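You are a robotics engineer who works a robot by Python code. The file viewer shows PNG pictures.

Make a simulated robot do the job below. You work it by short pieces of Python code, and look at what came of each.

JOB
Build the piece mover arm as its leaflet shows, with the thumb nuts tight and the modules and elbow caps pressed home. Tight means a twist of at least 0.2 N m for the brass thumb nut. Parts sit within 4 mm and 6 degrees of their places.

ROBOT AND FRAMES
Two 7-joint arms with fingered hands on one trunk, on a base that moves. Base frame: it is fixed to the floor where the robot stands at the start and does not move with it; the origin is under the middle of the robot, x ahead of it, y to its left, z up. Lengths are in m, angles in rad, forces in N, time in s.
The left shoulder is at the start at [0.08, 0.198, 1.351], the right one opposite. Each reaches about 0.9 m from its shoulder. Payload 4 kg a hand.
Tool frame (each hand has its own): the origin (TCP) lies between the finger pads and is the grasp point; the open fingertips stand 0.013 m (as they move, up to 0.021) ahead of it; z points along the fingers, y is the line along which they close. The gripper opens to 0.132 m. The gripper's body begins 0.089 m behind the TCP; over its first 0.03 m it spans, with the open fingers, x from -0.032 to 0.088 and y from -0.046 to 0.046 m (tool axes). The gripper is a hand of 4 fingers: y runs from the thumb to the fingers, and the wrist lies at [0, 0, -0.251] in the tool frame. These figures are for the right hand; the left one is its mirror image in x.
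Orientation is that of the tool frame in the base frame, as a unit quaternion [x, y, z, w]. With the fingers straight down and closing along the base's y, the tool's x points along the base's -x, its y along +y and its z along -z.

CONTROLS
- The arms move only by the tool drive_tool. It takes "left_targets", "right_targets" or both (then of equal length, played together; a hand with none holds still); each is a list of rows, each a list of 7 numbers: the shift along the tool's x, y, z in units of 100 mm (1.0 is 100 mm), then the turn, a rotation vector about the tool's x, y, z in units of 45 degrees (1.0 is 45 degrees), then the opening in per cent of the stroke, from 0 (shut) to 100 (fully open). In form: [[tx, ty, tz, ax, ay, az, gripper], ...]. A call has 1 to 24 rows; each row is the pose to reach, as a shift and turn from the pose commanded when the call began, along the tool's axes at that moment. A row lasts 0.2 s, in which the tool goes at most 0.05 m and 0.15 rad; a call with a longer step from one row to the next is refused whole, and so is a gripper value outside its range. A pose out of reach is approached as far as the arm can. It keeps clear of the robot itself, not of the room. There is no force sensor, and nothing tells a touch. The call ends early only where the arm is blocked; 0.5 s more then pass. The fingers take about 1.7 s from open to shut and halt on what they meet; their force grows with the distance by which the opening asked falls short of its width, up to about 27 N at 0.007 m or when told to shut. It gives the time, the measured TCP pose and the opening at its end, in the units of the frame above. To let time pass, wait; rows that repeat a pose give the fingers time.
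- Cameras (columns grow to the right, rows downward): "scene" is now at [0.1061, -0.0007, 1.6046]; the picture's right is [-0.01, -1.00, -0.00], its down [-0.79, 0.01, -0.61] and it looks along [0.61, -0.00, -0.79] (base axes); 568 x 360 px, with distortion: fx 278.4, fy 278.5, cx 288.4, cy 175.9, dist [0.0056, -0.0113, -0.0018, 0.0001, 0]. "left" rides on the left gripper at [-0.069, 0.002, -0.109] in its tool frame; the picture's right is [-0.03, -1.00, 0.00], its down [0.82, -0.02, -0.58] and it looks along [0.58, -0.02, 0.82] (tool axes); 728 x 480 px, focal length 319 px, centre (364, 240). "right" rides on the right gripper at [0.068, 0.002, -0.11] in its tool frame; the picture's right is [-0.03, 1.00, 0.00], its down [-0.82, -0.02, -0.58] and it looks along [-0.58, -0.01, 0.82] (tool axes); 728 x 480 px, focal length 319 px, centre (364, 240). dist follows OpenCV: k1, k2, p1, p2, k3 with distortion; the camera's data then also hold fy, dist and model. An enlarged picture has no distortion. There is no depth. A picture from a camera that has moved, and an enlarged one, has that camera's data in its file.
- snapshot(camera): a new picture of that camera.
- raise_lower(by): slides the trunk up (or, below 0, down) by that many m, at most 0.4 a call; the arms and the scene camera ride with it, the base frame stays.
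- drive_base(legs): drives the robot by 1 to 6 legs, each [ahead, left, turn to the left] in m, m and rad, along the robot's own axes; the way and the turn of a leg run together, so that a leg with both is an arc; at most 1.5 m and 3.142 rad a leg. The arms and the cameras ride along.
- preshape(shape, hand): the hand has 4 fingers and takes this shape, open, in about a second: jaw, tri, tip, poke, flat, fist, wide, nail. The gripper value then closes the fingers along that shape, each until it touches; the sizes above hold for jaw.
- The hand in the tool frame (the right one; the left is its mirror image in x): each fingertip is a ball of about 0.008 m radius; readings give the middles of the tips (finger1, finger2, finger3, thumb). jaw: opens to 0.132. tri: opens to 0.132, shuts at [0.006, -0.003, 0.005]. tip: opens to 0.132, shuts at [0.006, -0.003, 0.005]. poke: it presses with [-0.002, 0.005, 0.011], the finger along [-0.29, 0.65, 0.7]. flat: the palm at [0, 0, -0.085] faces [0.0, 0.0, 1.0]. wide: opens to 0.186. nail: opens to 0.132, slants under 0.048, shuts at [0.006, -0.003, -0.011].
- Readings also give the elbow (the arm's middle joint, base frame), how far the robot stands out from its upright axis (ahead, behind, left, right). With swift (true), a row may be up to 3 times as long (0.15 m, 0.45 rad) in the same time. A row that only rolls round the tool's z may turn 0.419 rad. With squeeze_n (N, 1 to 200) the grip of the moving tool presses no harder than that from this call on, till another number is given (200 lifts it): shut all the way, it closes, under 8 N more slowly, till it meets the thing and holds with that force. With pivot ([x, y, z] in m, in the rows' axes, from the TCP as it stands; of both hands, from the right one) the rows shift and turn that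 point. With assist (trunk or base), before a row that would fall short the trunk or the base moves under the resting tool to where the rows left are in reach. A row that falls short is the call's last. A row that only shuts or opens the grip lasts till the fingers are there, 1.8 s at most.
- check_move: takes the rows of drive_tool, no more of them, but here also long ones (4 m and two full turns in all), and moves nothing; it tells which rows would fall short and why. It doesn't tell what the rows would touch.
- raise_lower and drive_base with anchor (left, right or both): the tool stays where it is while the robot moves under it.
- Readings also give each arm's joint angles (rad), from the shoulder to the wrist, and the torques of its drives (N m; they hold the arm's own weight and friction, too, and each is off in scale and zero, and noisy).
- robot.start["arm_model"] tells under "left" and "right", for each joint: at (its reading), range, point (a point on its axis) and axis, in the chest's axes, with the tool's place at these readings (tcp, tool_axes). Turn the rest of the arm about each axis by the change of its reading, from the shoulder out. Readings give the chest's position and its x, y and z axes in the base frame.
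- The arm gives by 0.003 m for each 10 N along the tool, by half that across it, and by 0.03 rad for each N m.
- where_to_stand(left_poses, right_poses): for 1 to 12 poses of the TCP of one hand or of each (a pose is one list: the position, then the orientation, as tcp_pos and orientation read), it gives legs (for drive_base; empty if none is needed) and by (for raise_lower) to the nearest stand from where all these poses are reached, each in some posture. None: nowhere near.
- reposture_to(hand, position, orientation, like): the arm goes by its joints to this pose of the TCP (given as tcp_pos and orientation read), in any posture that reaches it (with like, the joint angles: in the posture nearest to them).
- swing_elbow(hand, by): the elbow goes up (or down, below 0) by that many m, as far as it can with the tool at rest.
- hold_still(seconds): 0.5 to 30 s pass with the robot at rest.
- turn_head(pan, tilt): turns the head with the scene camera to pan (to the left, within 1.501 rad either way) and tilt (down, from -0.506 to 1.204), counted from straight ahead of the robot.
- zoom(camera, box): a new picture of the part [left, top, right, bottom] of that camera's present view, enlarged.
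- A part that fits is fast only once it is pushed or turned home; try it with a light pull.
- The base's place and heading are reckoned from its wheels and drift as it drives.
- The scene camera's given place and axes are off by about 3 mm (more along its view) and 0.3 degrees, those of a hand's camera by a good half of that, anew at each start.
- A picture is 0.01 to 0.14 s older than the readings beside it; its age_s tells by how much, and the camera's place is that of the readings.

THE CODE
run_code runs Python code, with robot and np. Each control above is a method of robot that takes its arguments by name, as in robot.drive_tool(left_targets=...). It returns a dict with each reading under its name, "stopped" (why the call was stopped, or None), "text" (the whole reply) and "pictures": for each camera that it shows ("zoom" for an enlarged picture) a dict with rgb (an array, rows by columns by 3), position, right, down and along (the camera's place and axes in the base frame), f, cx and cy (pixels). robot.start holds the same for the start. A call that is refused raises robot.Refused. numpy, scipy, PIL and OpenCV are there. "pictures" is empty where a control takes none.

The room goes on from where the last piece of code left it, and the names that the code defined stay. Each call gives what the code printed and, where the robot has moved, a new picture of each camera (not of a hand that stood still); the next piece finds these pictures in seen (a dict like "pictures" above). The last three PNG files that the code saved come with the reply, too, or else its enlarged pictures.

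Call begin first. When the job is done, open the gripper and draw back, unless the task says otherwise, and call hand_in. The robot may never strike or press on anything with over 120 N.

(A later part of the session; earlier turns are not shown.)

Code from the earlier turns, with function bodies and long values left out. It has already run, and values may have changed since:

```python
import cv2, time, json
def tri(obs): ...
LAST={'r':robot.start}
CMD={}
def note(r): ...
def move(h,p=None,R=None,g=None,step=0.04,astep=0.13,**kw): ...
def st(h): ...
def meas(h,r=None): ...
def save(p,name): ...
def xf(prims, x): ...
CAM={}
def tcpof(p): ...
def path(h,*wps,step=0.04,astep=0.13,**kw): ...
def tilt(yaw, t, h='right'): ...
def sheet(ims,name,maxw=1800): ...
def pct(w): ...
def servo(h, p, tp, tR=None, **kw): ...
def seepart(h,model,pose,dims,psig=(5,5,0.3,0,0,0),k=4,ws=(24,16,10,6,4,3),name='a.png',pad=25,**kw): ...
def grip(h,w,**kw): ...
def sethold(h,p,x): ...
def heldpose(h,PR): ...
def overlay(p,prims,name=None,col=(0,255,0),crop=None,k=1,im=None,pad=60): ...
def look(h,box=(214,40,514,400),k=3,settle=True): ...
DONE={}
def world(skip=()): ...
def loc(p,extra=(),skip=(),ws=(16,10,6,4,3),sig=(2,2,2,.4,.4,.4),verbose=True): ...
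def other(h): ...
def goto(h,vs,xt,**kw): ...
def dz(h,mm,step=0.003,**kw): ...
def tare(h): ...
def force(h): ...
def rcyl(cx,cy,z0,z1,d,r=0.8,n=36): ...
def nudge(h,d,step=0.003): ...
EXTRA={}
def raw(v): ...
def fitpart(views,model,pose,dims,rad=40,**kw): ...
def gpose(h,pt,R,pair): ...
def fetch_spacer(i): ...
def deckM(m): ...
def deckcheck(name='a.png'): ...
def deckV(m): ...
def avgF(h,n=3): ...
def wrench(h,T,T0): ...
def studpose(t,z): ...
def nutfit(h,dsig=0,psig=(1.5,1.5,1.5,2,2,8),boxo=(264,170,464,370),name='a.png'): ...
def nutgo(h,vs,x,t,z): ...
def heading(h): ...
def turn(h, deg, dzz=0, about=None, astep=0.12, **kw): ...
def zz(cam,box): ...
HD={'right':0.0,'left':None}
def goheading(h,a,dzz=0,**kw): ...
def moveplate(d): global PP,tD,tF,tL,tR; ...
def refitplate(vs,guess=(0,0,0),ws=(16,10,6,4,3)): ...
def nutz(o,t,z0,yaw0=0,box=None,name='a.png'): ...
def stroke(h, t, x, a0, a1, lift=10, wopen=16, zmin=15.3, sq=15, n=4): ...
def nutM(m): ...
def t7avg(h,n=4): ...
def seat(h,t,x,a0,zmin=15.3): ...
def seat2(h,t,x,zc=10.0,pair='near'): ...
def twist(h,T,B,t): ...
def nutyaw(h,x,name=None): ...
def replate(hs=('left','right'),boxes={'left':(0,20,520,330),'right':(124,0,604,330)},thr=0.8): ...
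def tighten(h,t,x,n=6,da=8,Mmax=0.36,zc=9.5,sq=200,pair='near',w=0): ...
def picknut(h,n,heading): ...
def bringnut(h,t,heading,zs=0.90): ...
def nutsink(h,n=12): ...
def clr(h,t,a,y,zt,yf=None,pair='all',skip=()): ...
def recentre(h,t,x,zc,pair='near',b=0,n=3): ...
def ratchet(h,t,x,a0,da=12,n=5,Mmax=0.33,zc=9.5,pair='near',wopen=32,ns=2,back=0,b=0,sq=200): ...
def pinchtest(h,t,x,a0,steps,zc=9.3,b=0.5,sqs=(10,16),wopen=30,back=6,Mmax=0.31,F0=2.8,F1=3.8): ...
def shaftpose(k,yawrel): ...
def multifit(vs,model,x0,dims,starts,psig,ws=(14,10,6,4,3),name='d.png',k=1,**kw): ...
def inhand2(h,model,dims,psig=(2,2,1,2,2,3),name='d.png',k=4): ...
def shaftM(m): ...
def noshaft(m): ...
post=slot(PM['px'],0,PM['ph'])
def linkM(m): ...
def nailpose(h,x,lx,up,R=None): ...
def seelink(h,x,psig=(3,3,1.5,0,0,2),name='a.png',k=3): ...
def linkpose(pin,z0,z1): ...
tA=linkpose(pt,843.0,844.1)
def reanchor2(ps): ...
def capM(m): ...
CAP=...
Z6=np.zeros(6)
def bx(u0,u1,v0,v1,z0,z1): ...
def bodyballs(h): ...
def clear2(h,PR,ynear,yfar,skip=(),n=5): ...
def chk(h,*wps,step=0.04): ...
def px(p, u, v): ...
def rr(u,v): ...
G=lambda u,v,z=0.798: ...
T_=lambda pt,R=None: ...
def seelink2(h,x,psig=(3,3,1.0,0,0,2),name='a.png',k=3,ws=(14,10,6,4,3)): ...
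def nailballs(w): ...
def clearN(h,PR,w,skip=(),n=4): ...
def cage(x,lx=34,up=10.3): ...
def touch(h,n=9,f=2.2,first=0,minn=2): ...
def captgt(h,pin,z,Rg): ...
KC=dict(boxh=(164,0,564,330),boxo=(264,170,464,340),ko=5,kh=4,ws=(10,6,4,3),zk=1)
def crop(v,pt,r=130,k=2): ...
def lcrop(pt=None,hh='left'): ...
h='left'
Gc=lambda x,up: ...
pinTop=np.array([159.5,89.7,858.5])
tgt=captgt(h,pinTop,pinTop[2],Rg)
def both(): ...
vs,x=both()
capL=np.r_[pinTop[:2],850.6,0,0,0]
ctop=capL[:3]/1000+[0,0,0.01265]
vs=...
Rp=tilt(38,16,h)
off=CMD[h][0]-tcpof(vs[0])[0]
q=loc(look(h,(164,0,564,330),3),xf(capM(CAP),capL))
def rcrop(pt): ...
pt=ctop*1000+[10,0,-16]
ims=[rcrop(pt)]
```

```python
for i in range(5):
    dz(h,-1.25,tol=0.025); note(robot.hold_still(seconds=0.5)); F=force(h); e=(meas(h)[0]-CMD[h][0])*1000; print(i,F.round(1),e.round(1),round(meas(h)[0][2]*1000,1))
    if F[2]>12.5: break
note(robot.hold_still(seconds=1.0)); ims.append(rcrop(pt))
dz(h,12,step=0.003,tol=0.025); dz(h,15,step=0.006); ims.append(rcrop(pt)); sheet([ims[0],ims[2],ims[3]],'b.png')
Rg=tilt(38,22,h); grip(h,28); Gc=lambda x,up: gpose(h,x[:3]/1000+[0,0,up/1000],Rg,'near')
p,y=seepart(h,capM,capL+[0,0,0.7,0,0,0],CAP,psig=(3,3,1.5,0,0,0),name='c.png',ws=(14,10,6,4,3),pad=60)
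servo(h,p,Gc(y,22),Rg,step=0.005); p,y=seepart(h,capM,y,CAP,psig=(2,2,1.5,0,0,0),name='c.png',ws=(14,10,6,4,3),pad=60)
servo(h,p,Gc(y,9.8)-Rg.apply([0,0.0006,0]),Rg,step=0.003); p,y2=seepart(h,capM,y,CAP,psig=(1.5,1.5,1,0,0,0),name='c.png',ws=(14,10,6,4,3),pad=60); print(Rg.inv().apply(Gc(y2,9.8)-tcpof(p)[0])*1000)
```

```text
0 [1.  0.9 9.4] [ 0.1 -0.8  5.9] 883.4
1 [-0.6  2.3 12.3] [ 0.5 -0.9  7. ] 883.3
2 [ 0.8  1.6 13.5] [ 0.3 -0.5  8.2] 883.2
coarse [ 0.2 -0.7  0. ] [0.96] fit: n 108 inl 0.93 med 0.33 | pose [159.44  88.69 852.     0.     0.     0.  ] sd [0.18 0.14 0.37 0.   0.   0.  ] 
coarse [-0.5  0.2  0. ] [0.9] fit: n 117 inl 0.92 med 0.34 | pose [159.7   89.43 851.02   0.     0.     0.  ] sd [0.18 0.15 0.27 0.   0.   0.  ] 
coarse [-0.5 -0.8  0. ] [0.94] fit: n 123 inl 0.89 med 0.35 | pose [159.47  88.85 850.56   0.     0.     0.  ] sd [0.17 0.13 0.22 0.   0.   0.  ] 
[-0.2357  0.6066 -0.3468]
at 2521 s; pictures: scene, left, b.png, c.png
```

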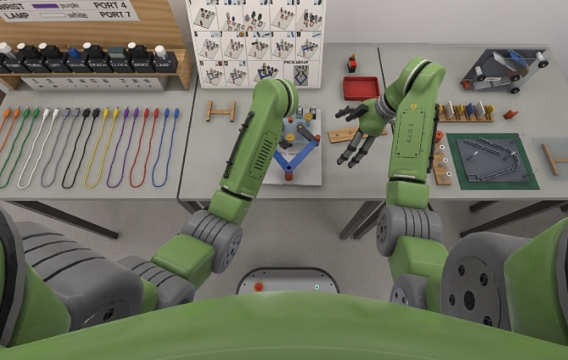

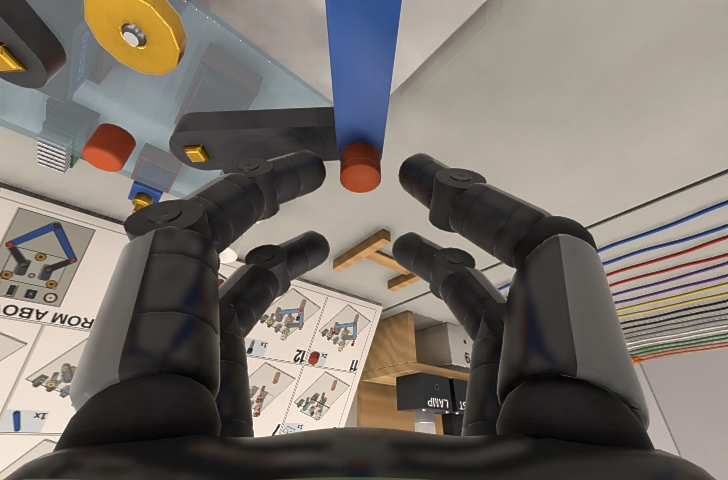

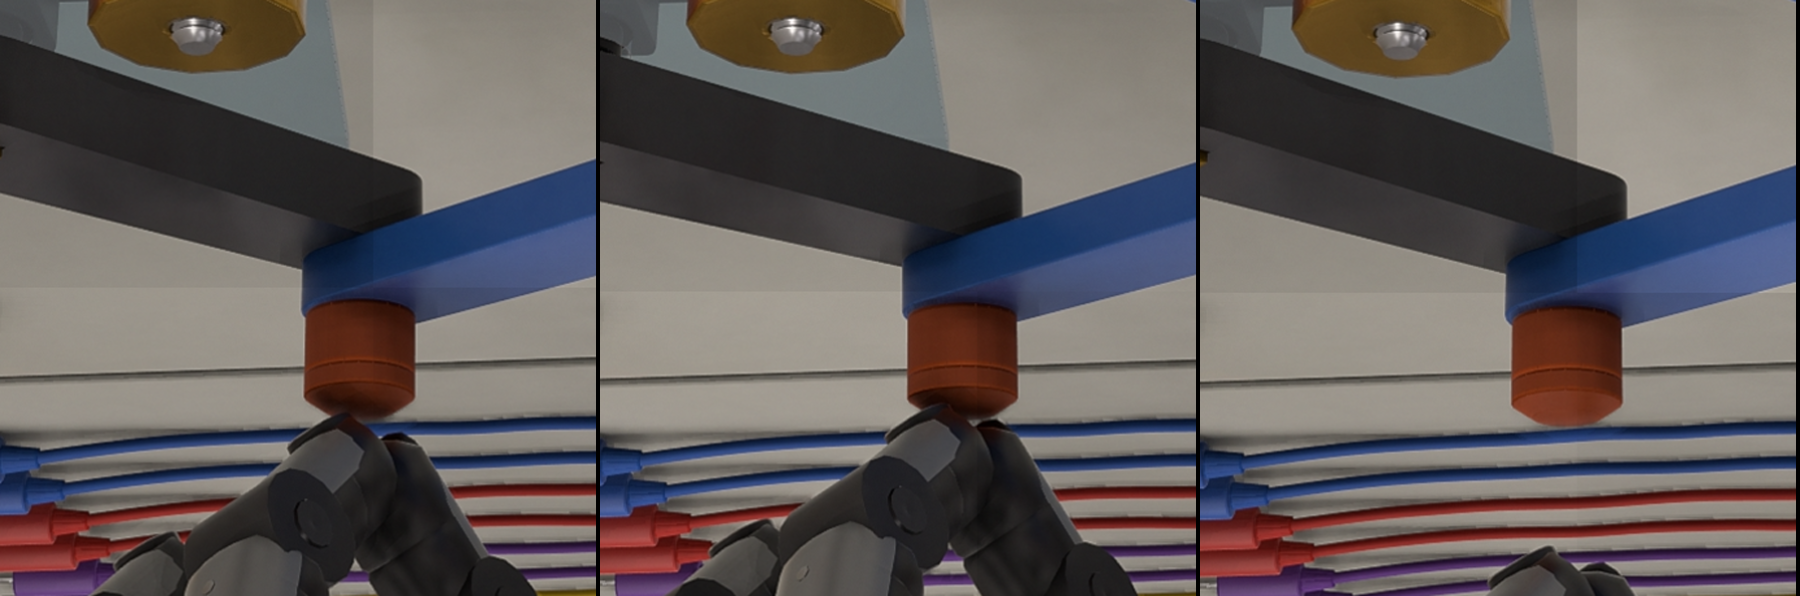

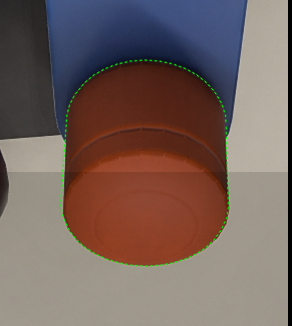

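```python
grip(h,0,squeeze_n=5); note(robot.hold_still(seconds=0.8)); tare(h)
i0=rcrop(pt); dz(h,2.6,step=0.001,tol=0.02); i1=rcrop(pt); print(force(h).round(1)); dz(h,-2.9,step=0.001,tol=0.02); i2=rcrop(pt)
grip(h,28,squeeze_n=200); dz(h,45,step=0.005)
sheet([i0,i1,i2],'b.png')
```

```text
[ 0.4 -0.5 -0.7]
at 2532 s; pictures: scene, left, b.png
```

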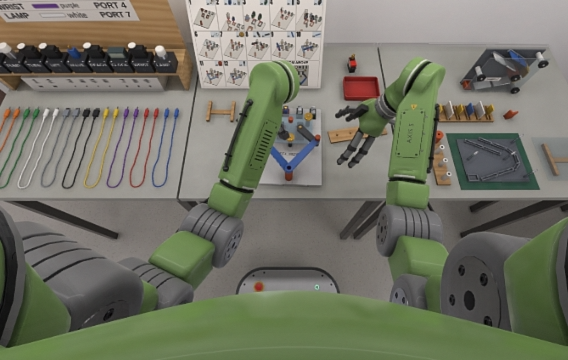

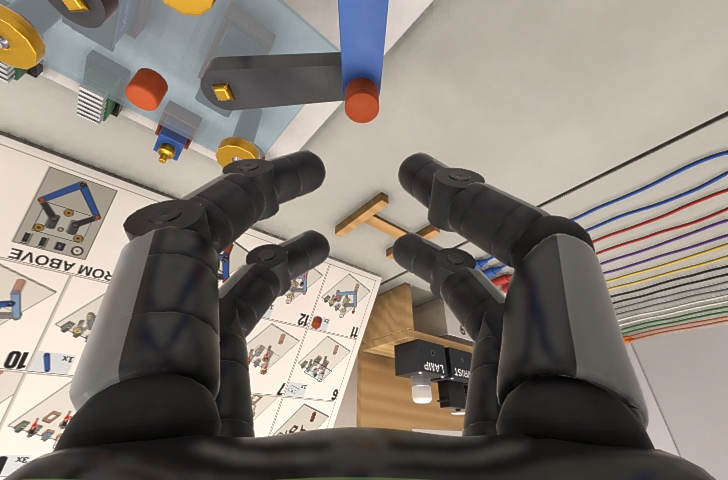

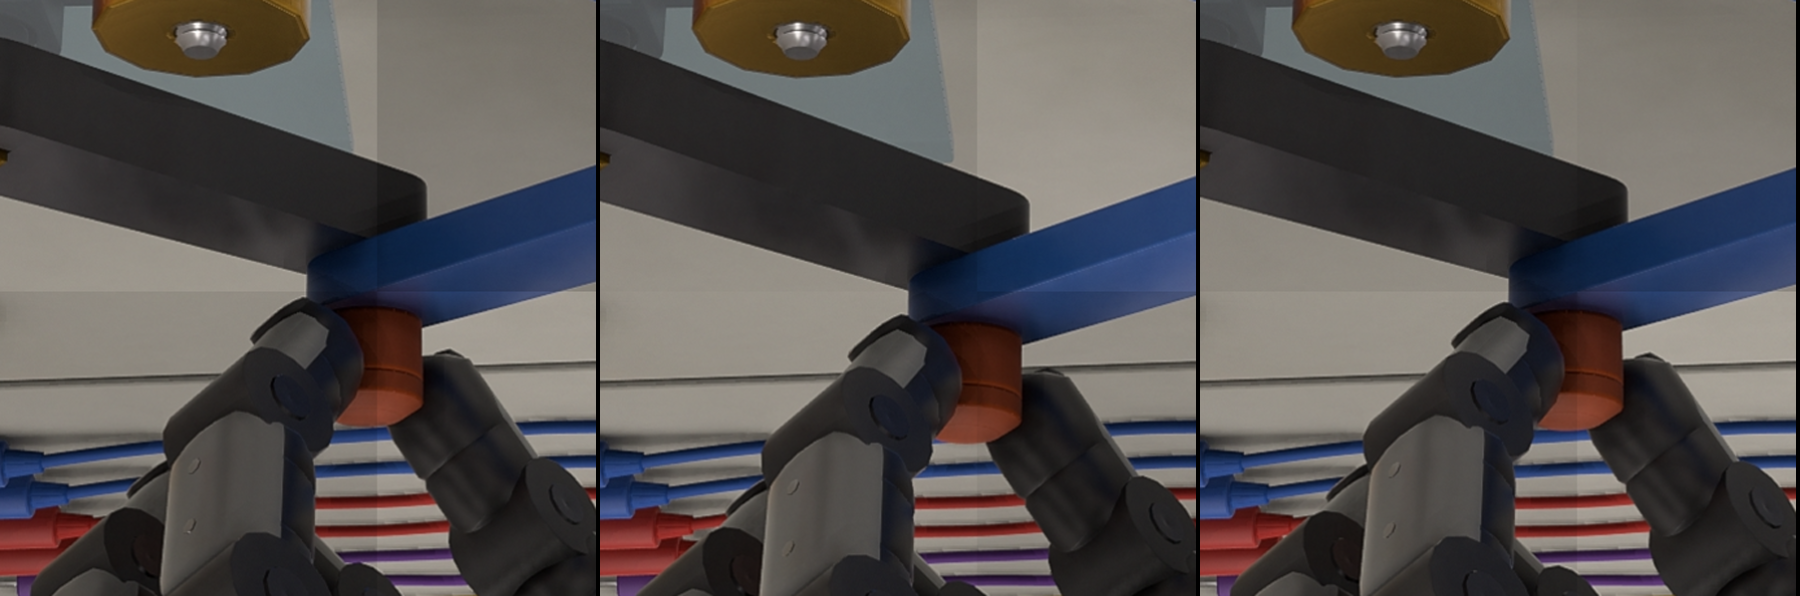

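```python
DONE['capL']=(capM,CAP,np.array([159.6,89.4,851.0,0,0,0]))
def overpost(h,hd,t,zc,xy=None):
    R=tilt(hd,t,h); pc,Rc=CAM[h]; c=np.r_[(post[:2] if xy is None else np.array(xy))/1000,zc]; return c-R.apply(pc),R
P,R=overpost('left',-10,-5,0.995); print(P, clear2('left',(P,R),74,74))
move('right',[0.15,-0.19,0.93],tilt(88,15,'right'),step=0.03)
path('left',(CMD['left'][0]*[1,1,0]+[0,0,0.93],None,100),([P[0],P[1],0.93],R,None),(P,None,None),step=0.025); HD['left']=-10
q=loc(look('left',(124,0,604,330),3)); z=look('left',(314,0,414,110),6,settle=False); save(z,'b.png'); print(q['position'] if 'position' in q else q.keys())
save(overlay(q,world(()),col=(0,160,255)),'a.png')
```

```text
[0.1187 0.0029 0.8801] {'f:capL': 7.9, 'f:lkB': 11.8, 'f:lkA': 12.7, 'f:crL': 14.5, 'f:capR': 15.5}
fit: n 1404 inl 0.75 med 0.61 |   cam left corr [ 1.47  1.07 -0.13  0.44 -0.46  0.04] sd [0.07 0.11 0.05 0.03 0.02 0.02]
[0.0626 0.0133 0.9964]
at 2536 s; pictures: scene, right, left, b.png, a.png
```

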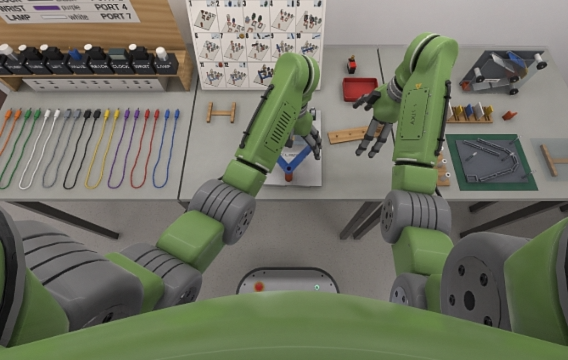

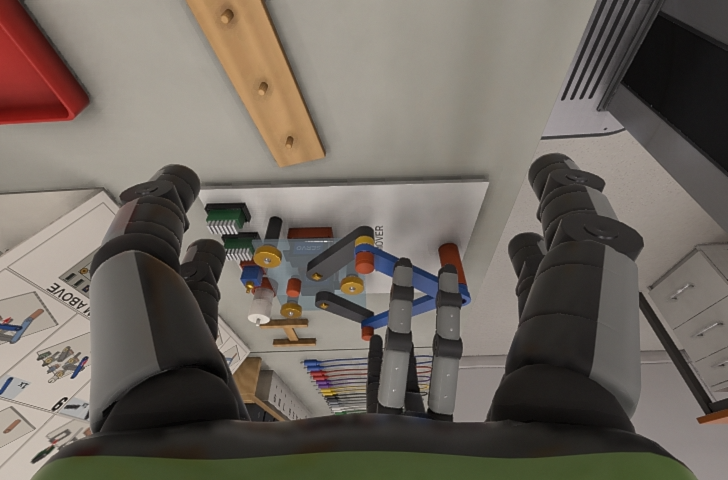

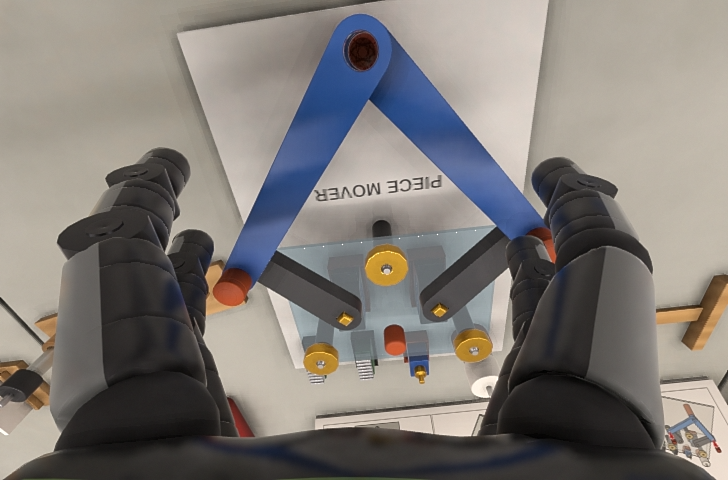

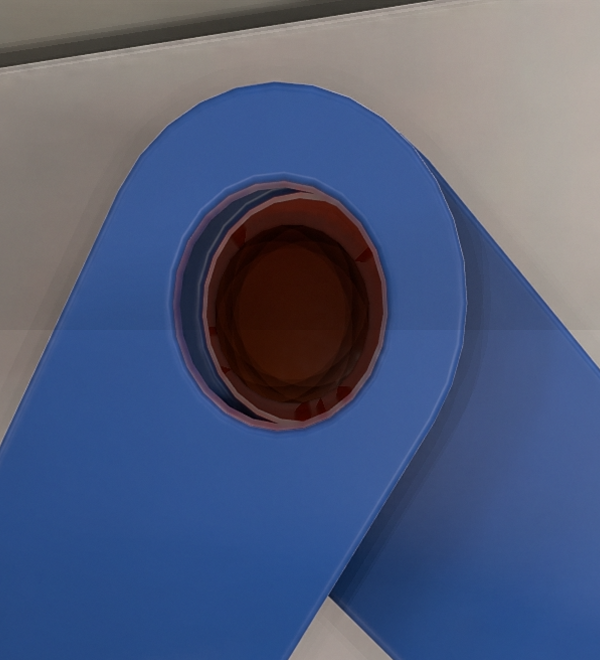

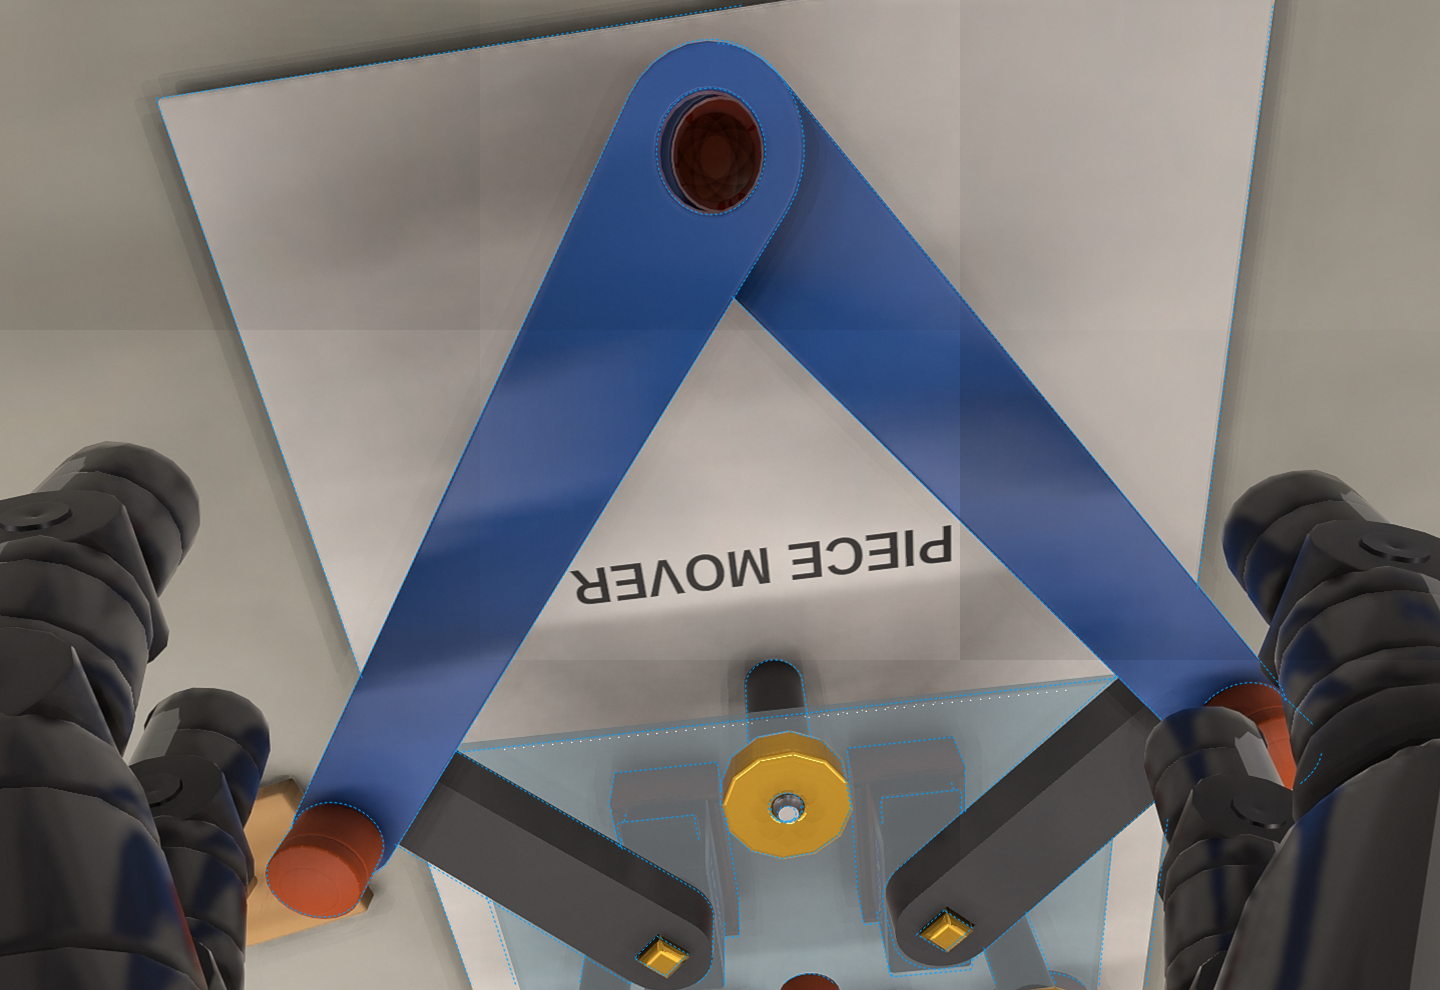

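```python
path('left',(CMD['left'][0]*[1,1,0]+[0,0,0.93],None,None),([0.16,0.19,0.94],tilt(-20,30,'left'),None),step=0.03); HD['left']=-20
h='right'
path(h,([0.15,-0.20,0.93],tilt(40,15,h),None),([0.155,-0.265,0.915],tilt(-5,22,h),None),step=0.03); HD['right']=-5
tA=look(h,(284,90,444,300),5); st(h)
move(h,[0.205,-0.195,0.915],tilt(-65,22,h),step=0.03); HD['right']=-65
tB=look(h,(284,90,444,300),5); sheet([tA['rgb'],tB['rgb']],'b.png')
lf=look('left',(164,100,564,420),4); save(cv2.rotate(lf['rgb'],cv2.ROTATE_180),'a.png')
```

```text
Traceback (most recent call last):
  File "code280", line 2, in <module>
    path('left',(CMD['left'][0]*[1,1,0]+[0,0,0.93],None,None),([0.16,0.19,0.94],tilt(-20,30,'left'),None),step=0.03); HD['left']=-20
    ~~~~^^^^^^^^^^^^^^^^^^^^^^^^^^^^^^^^^^^^^^^^^^^^^^^^^^^^^^^^^^^^^^^^^^^^^^^^^^^^^^^^^^^^^^^^^^^^^^^^^^^^^^^^^^^^
  File "code26", line 16, in path
    def path(h,*wps,step=0.04,astep=0.13,**kw): return run(h,path_rows(h,wps,step,astep),**kw)
                                                       ~~~^^^^^^^^^^^^^^^^^^^^^^^^^^^^^^^^^^^^
  File "code51", line 12, in run
    if not kw.pop('near',False): guard(h,poses)
                                 ~~~~~^^^^^^^^^
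  File "code51", line 9, in guard
    if d<np.interp(out,[-0.3,0.1],[0.30,0.345]): raise Bad('too near the shoulder %.3f %.2f'%(d,out))
                                                 ^^^^^^^^^^^^^^^^^^^^^^^^^^^^^^^^^^^^^^^^^^^^^^^^^^^^
Bad: too near the shoulder 0.333 0.08
at 2536 s; pictures: none, as the robot has not moved
```

```python
path('left',(CMD['left'][0]*[1,1,0]+[0,0,0.93],None,None),([0.21,0.17,0.94],tilt(-15,30,'left'),None),step=0.03); HD['left']=-15
h='right'
path(h,([0.15,-0.20,0.93],tilt(40,15,h),None),([0.165,-0.265,0.92],tilt(-5,20,h),None),step=0.03); HD['right']=-5
tA=look(h,(284,60,444,300),5); st(h)
move(h,[0.205,-0.195,0.92],tilt(-65,22,h),step=0.03); HD['right']=-65
tB=look(h,(284,60,444,300),5); sheet([tA['rgb'],tB['rgb']],'b.png')
lf=look('left',(164,100,564,420),4); save(cv2.rotate(lf['rgb'],cv2.ROTATE_180),'a.png')
```

```text
right t 2542.7 pos [ 0.1648 -0.2646  0.9218] err mm [-0.2241  0.3781  1.8   ] rot err deg [ 0.2379 -0.1856  0.0671] w 0.1306 q [0.199, -0.068, 0.524, 1.688, 2.377, 2.243, 0.681]
at 2546 s; pictures: scene, right, left, b.png, a.png
```

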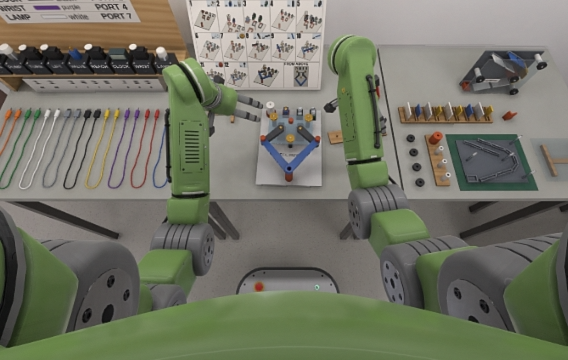

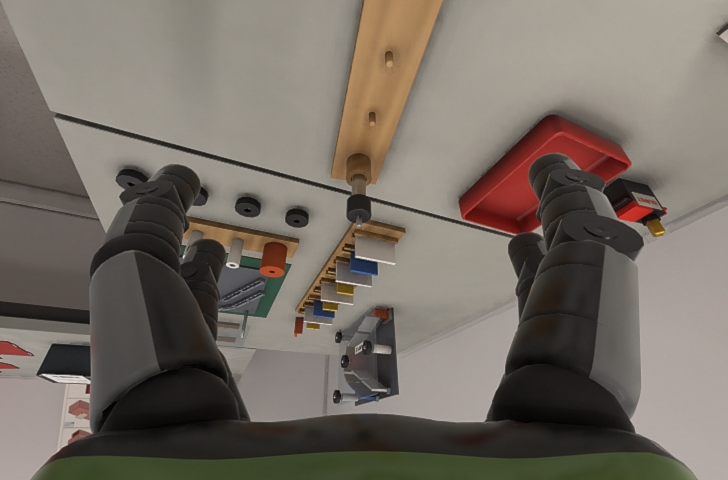

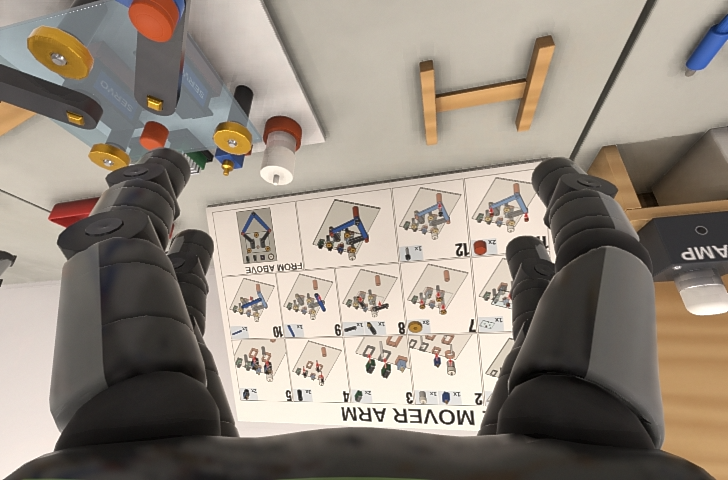

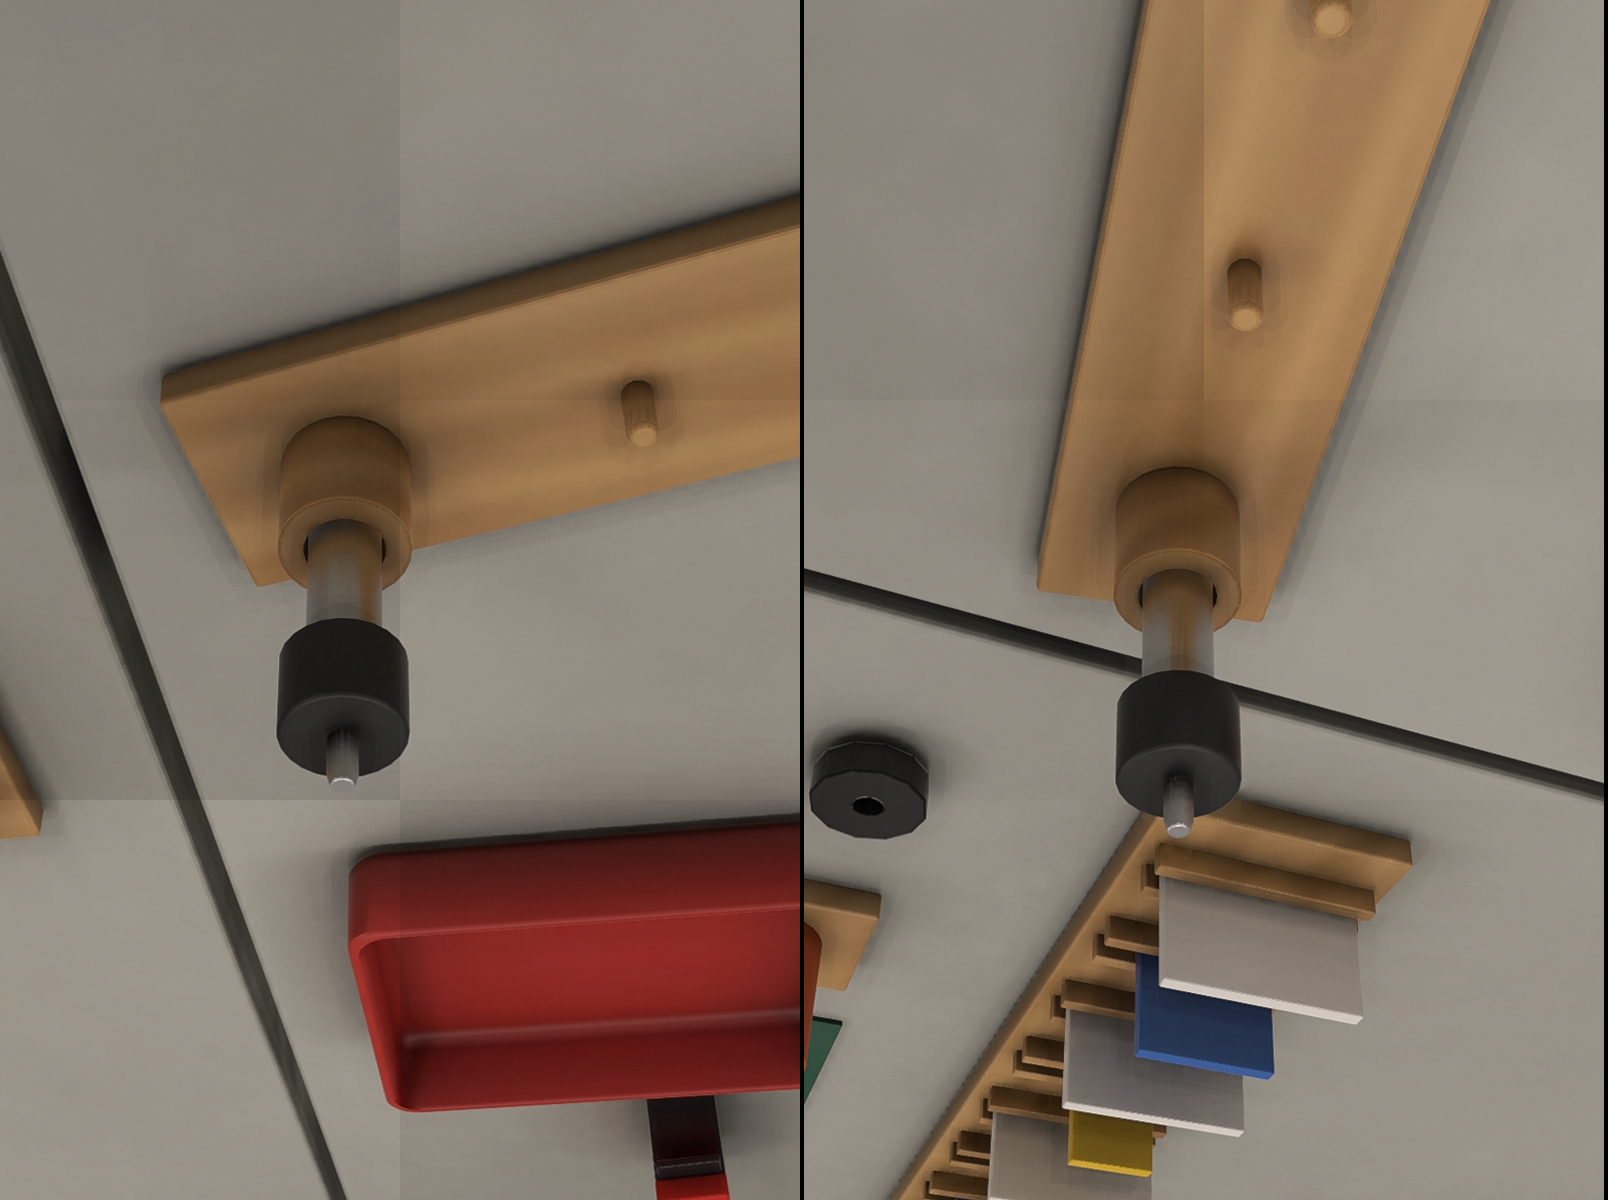

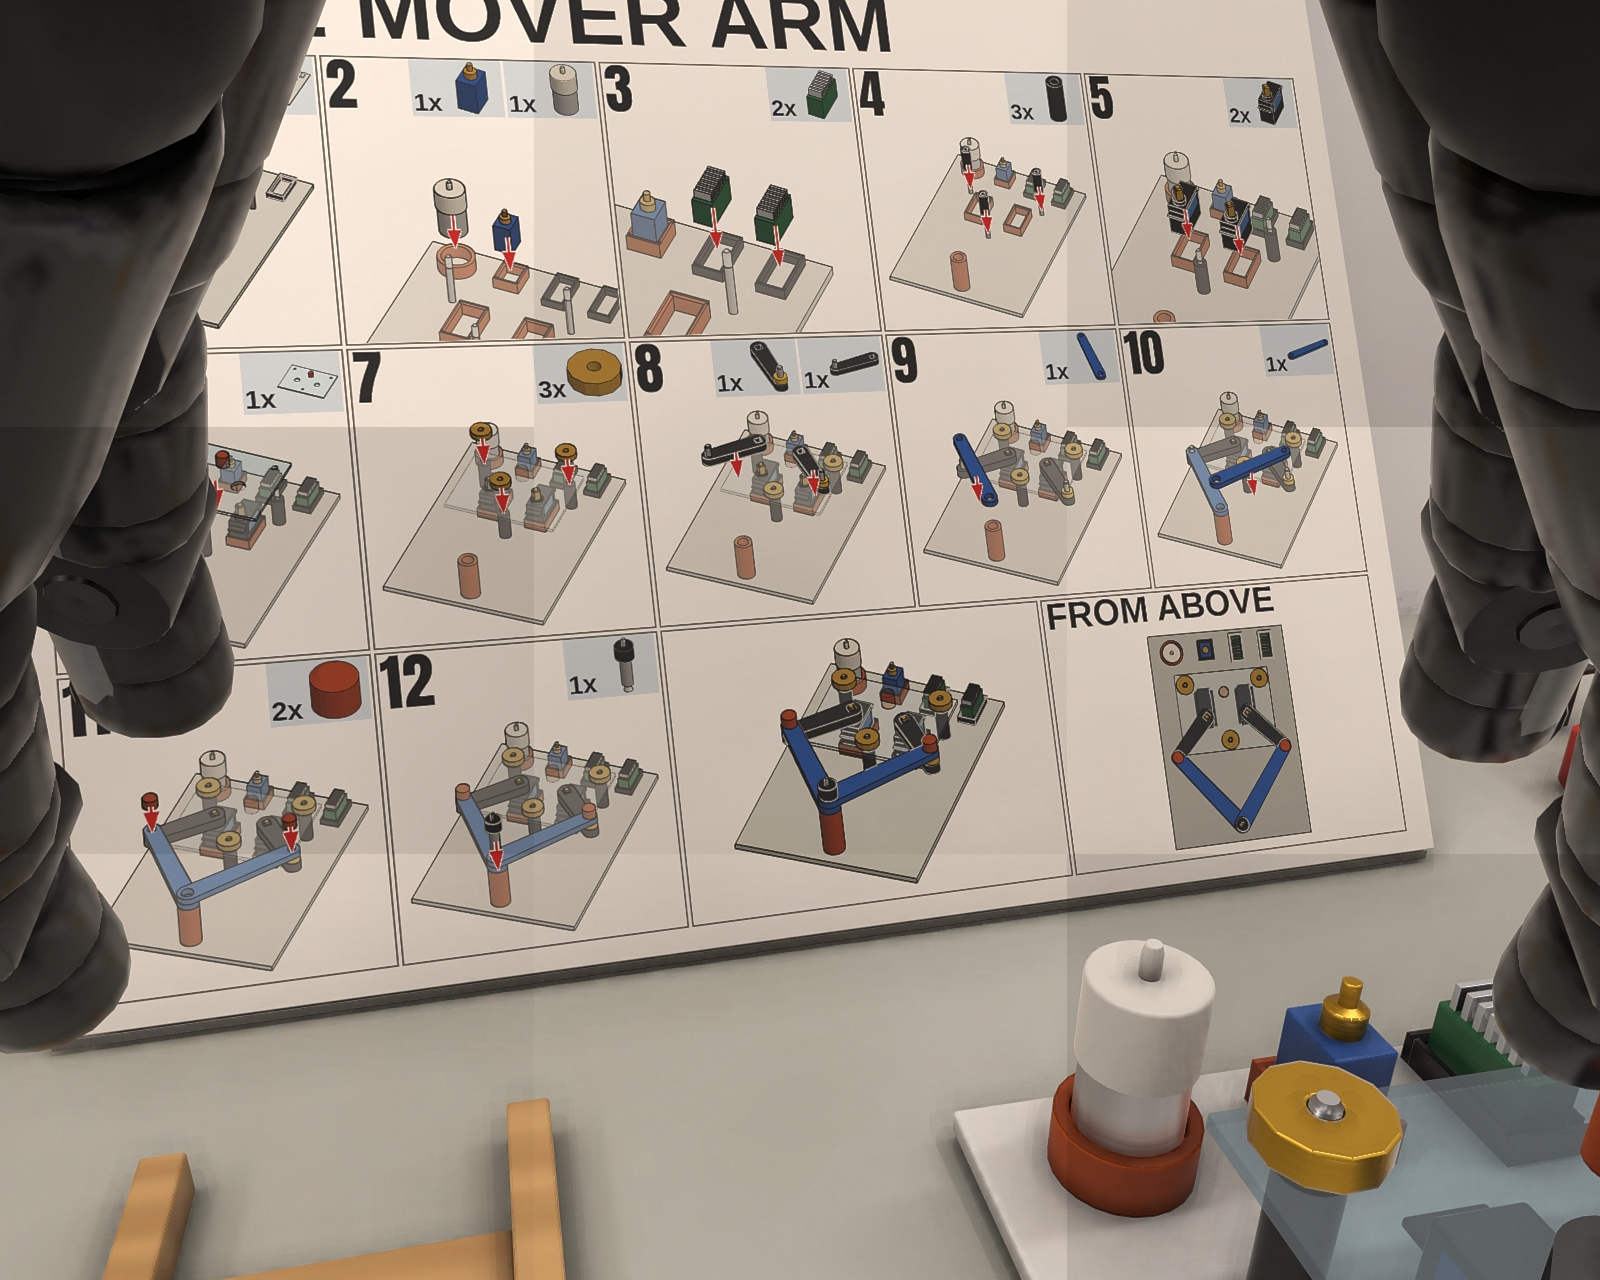

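```python
X,e=tri([(tA,342,784),(tB,373,830)]); X2,e2=tri([(tA,343,735),(tB,374,780)]); X3,e3=tri([(tA,345,545),(tB,373,594)]); print(X*1000,e,X2*1000,e2,X3*1000,e3)
def toolM(m): return [('hull',rcyl(0,0,0,m['h'],m['d'],0.8)),('hull',rcyl(0,0,-m['L'],0.2,m['ds'],0.2)),('hull',rcyl(0,0,m['h']-0.2,m['h']+m['hn'],m['dn'],0.8))]
TOOL=dict(h=16.,d=20.,L=20.,ds=12.,hn=10.,dn=5.)
x0=np.r_[X2*1000-[0,0,16],0,0,0]
```

```text
[ 238.9364 -280.8478  856.3476] [0.18, 0.18] [ 239.1502 -280.7857  846.7666] [0.12, 0.12] [ 239.0316 -280.828   806.6833] [0.43, 0.43]
at 2546 s; pictures: none, as the robot has not moved
```

```python
xt,TOOL=fitpart([tA,tB],toolM,x0,TOOL,psig=(2,2,2,1,1,0),dsig=dict(h=2,d=2,ds=2,hn=2,dn=1),csig=(.3,.08),rad=0,ws=(10,6,4,3),name='a.png',k=1)
EXTRA['tool']=(toolM,TOOL,xt)
EXTRA['holder']=(raw(rcyl(xt[0],xt[1],787,807,23)),{},Z6)
for hd,t in [(0,20),(-30,20),(30,20),(0,12)]:
    R=tilt(hd,t,h); print(hd,t,clear2(h,(gpose(h,xt[:3]/1000+[0,0,0.009],R,'near'),R),24,24,skip=('tool',),n=4))
```

```text
fit: n 334 inl 0.93 med 0.23 | pose [ 239.14 -280.87  831.87    0.1     0.07    0.  ] sd [0.5  0.45 0.59 0.18 0.2  0.  ] {'h': 15.39, 'd': 19.88, 'L': 20.0, 'ds': 12.0, 'hn': 8.97, 'dn': 4.76}
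0 20 {'f:holder': 26.4, 'f:rack': 42.7, 'f:table': 49.0, 'f:tray': 76.1}
-30 20 {'f:holder': 26.4, 'f:rack': 42.7, 'f:table': 49.0, 'f:tray': 64.4}
30 20 {'f:holder': 26.4, 'f:rack': 42.7, 'f:table': 49.0, 'f:tray': 63.7}
0 12 {'f:holder': 26.7, 'f:rack': 42.9, 'f:table': 49.2, 'f:tray': 74.7}
at 2546 s; pictures: a.png
```

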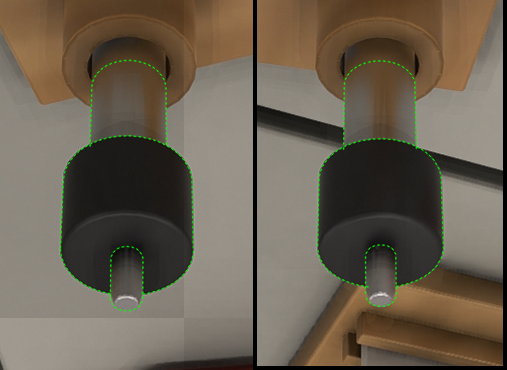

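```python
Rg=tilt(0,18,h); Gt=lambda x,up: gpose(h,x[:3]/1000+[0,0,up/1000],Rg,'near')-Rg.apply([0,0.0006,0])
P=Gt(xt,55); path(h,([P[0],P[1],0.92],Rg,pct(34)),step=0.03); HD['right']=0; move(h,Gt(xt,45),step=0.012); note(robot.hold_still(seconds=0.8))
p,x1=seepart(h,toolM,xt,TOOL,psig=(3,3,1,0,0,0),name='a.png',ws=(14,10,6,4,3))
servo(h,p,Gt(x1,24),Rg,step=0.008); note(robot.hold_still(seconds=0.6))
p,x2=seepart(h,toolM,x1,TOOL,psig=(2,2,1,0,0,0),name='a.png',ws=(14,10,6,4,3))
servo(h,p,Gt(x2,9.8),Rg,step=0.004); note(robot.hold_still(seconds=0.6))
p,x3=seepart(h,toolM,x2,TOOL,psig=(2,2,1,0,0,0),name='b.png',ws=(14,10,6,4,3),pad=50); print(Rg.inv().apply(Gt(x3,9.8)-tcpof(p)[0])*1000, (Gt(x3,9.8)-tcpof(p)[0])*1000)
```

```text
coarse [-0.5  0.8  0. ] [0.78] fit: n 211 inl 0.91 med 0.25 | pose [ 238.67 -280.    831.91    0.1     0.07    0.  ] sd [0.15 0.03 0.23 0.   0.   0.  ] 
coarse [-0.  -0.5  0. ] [0.74] fit: n 230 inl 0.86 med 0.25 | pose [ 238.48 -280.57  832.13    0.1     0.07    0.  ] sd [0.15 0.02 0.19 0.   0.   0.  ] 
coarse [ 0.8 -0.2  0. ] [0.73] fit: n 245 inl 0.87 med 0.26 | pose [ 238.82 -280.74  832.65    0.1     0.07    0.  ] sd [0.14 0.02 0.15 0.   0.   0.  ] 
[ 0.0074 -0.0825 -0.7152] [-0.228  -0.0825  0.678 ]
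at 2555 s; pictures: scene, right, a.png, b.png
```

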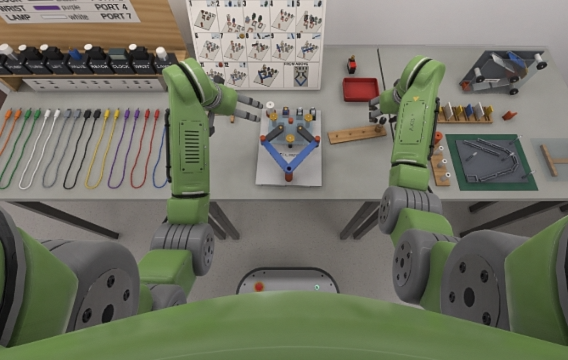

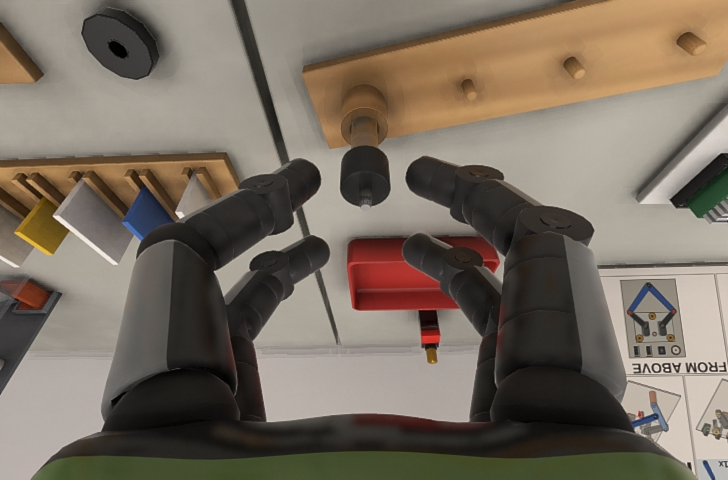

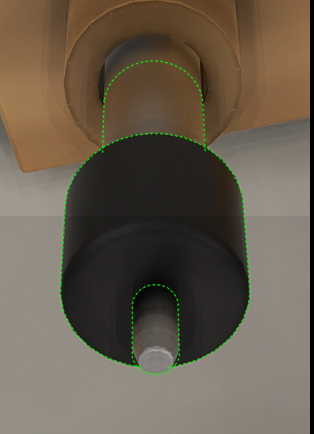

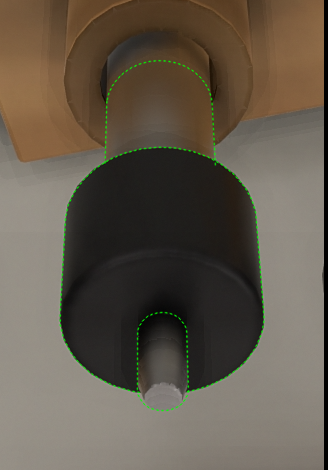

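```python
print(grip(h,0,squeeze_n=8)); note(robot.hold_still(seconds=1.0)); print(np.array(LAST['r']['right_fingertips'])*1000); tare(h)
dz(h,6,step=0.002); note(robot.hold_still(seconds=0.6)); print(force(h).round(1))
a=look(h,(304,70,424,230),5); note(robot.hold_still(seconds=4)); b=look(h,(304,70,424,230),5); sheet([a['rgb'],b['rgb']],'b.png'); print(np.array(LAST['r']['right_fingertips'])*1000)
```

```text
0.0111
[[ 18.   16.8   4.9]
 [-17.6   6.1   4.7]
 [-18.   -6.6   3.8]
 [ 18.9 -13.9   5. ]]
[-0.2  0.2  0.2]
[[ 18.   16.8   4.9]
 [-17.6   6.1   4.7]
 [-18.   -6.6   3.8]
 [ 18.9 -13.9   5. ]]
at 2565 s; pictures: scene, right, b.png
```

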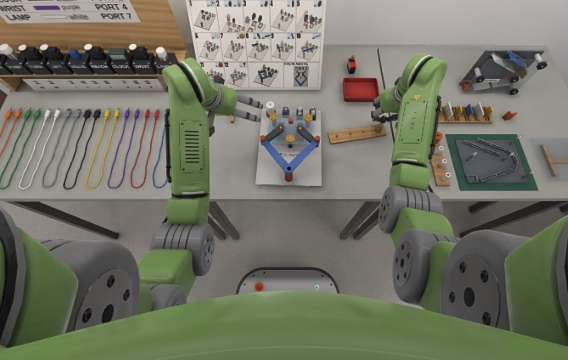

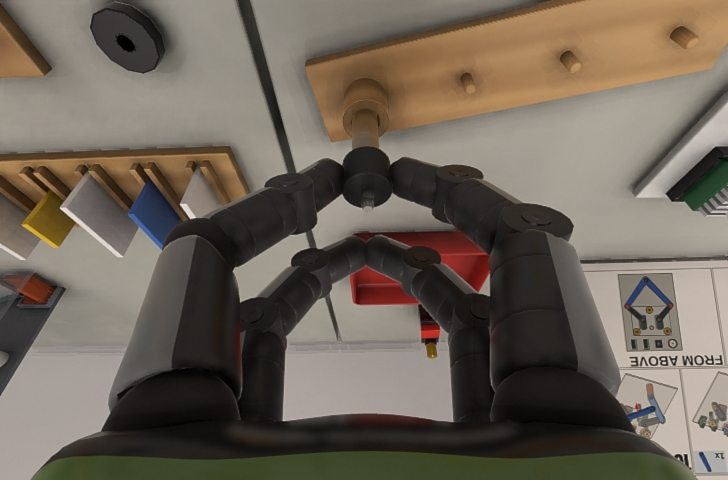

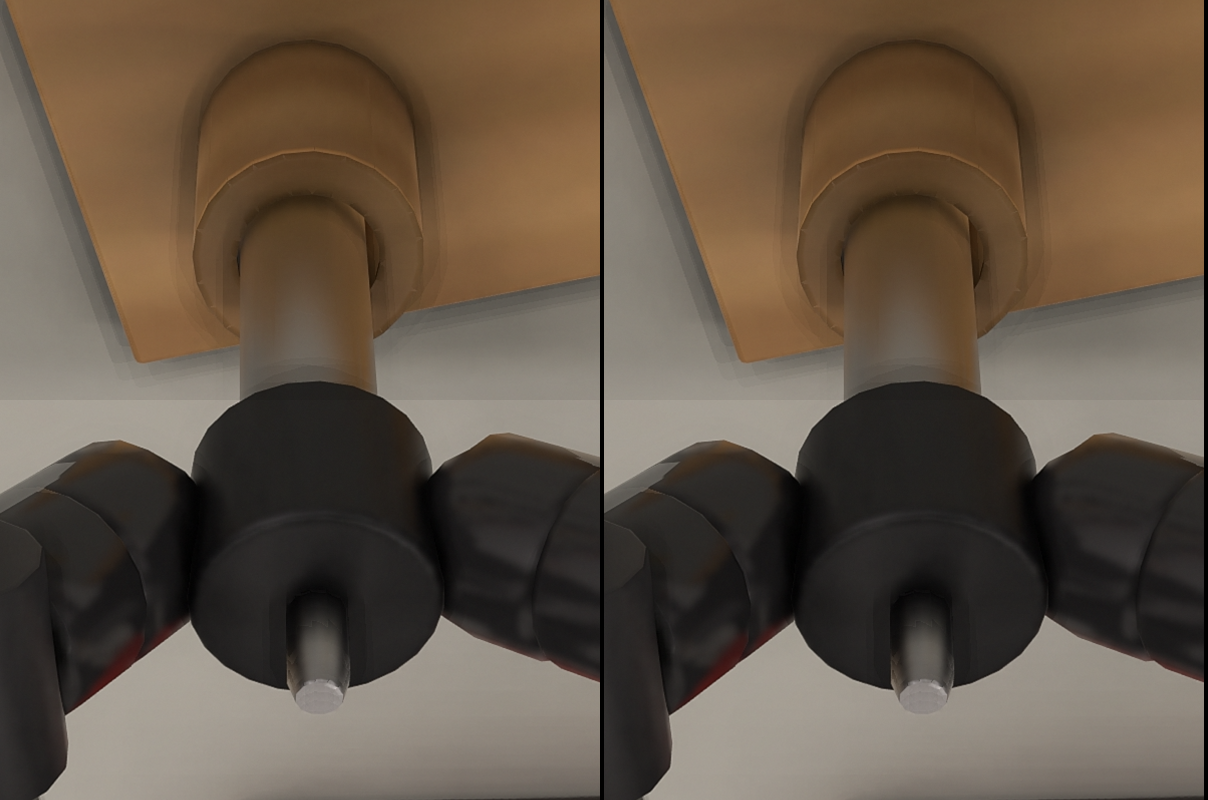

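```python
sethold(h,b,x3+[0,0,5.5,0,0,0]); EXTRA.pop('tool')
nudge(h,[0,0.6,4],step=0.002); dz(h,18,step=0.003); print(force(h).round(1)); dz(h,30,step=0.008)
b=look(h,(304,50,424,230),6); save(b,'b.png')
```

```text
in hand mm [21.2528  0.5473 13.9125] axis [-0.3105 -0.0032 -0.9506]
[ 0.5  0.1 -0.3]
at 2570 s; pictures: scene, right, b.png
```

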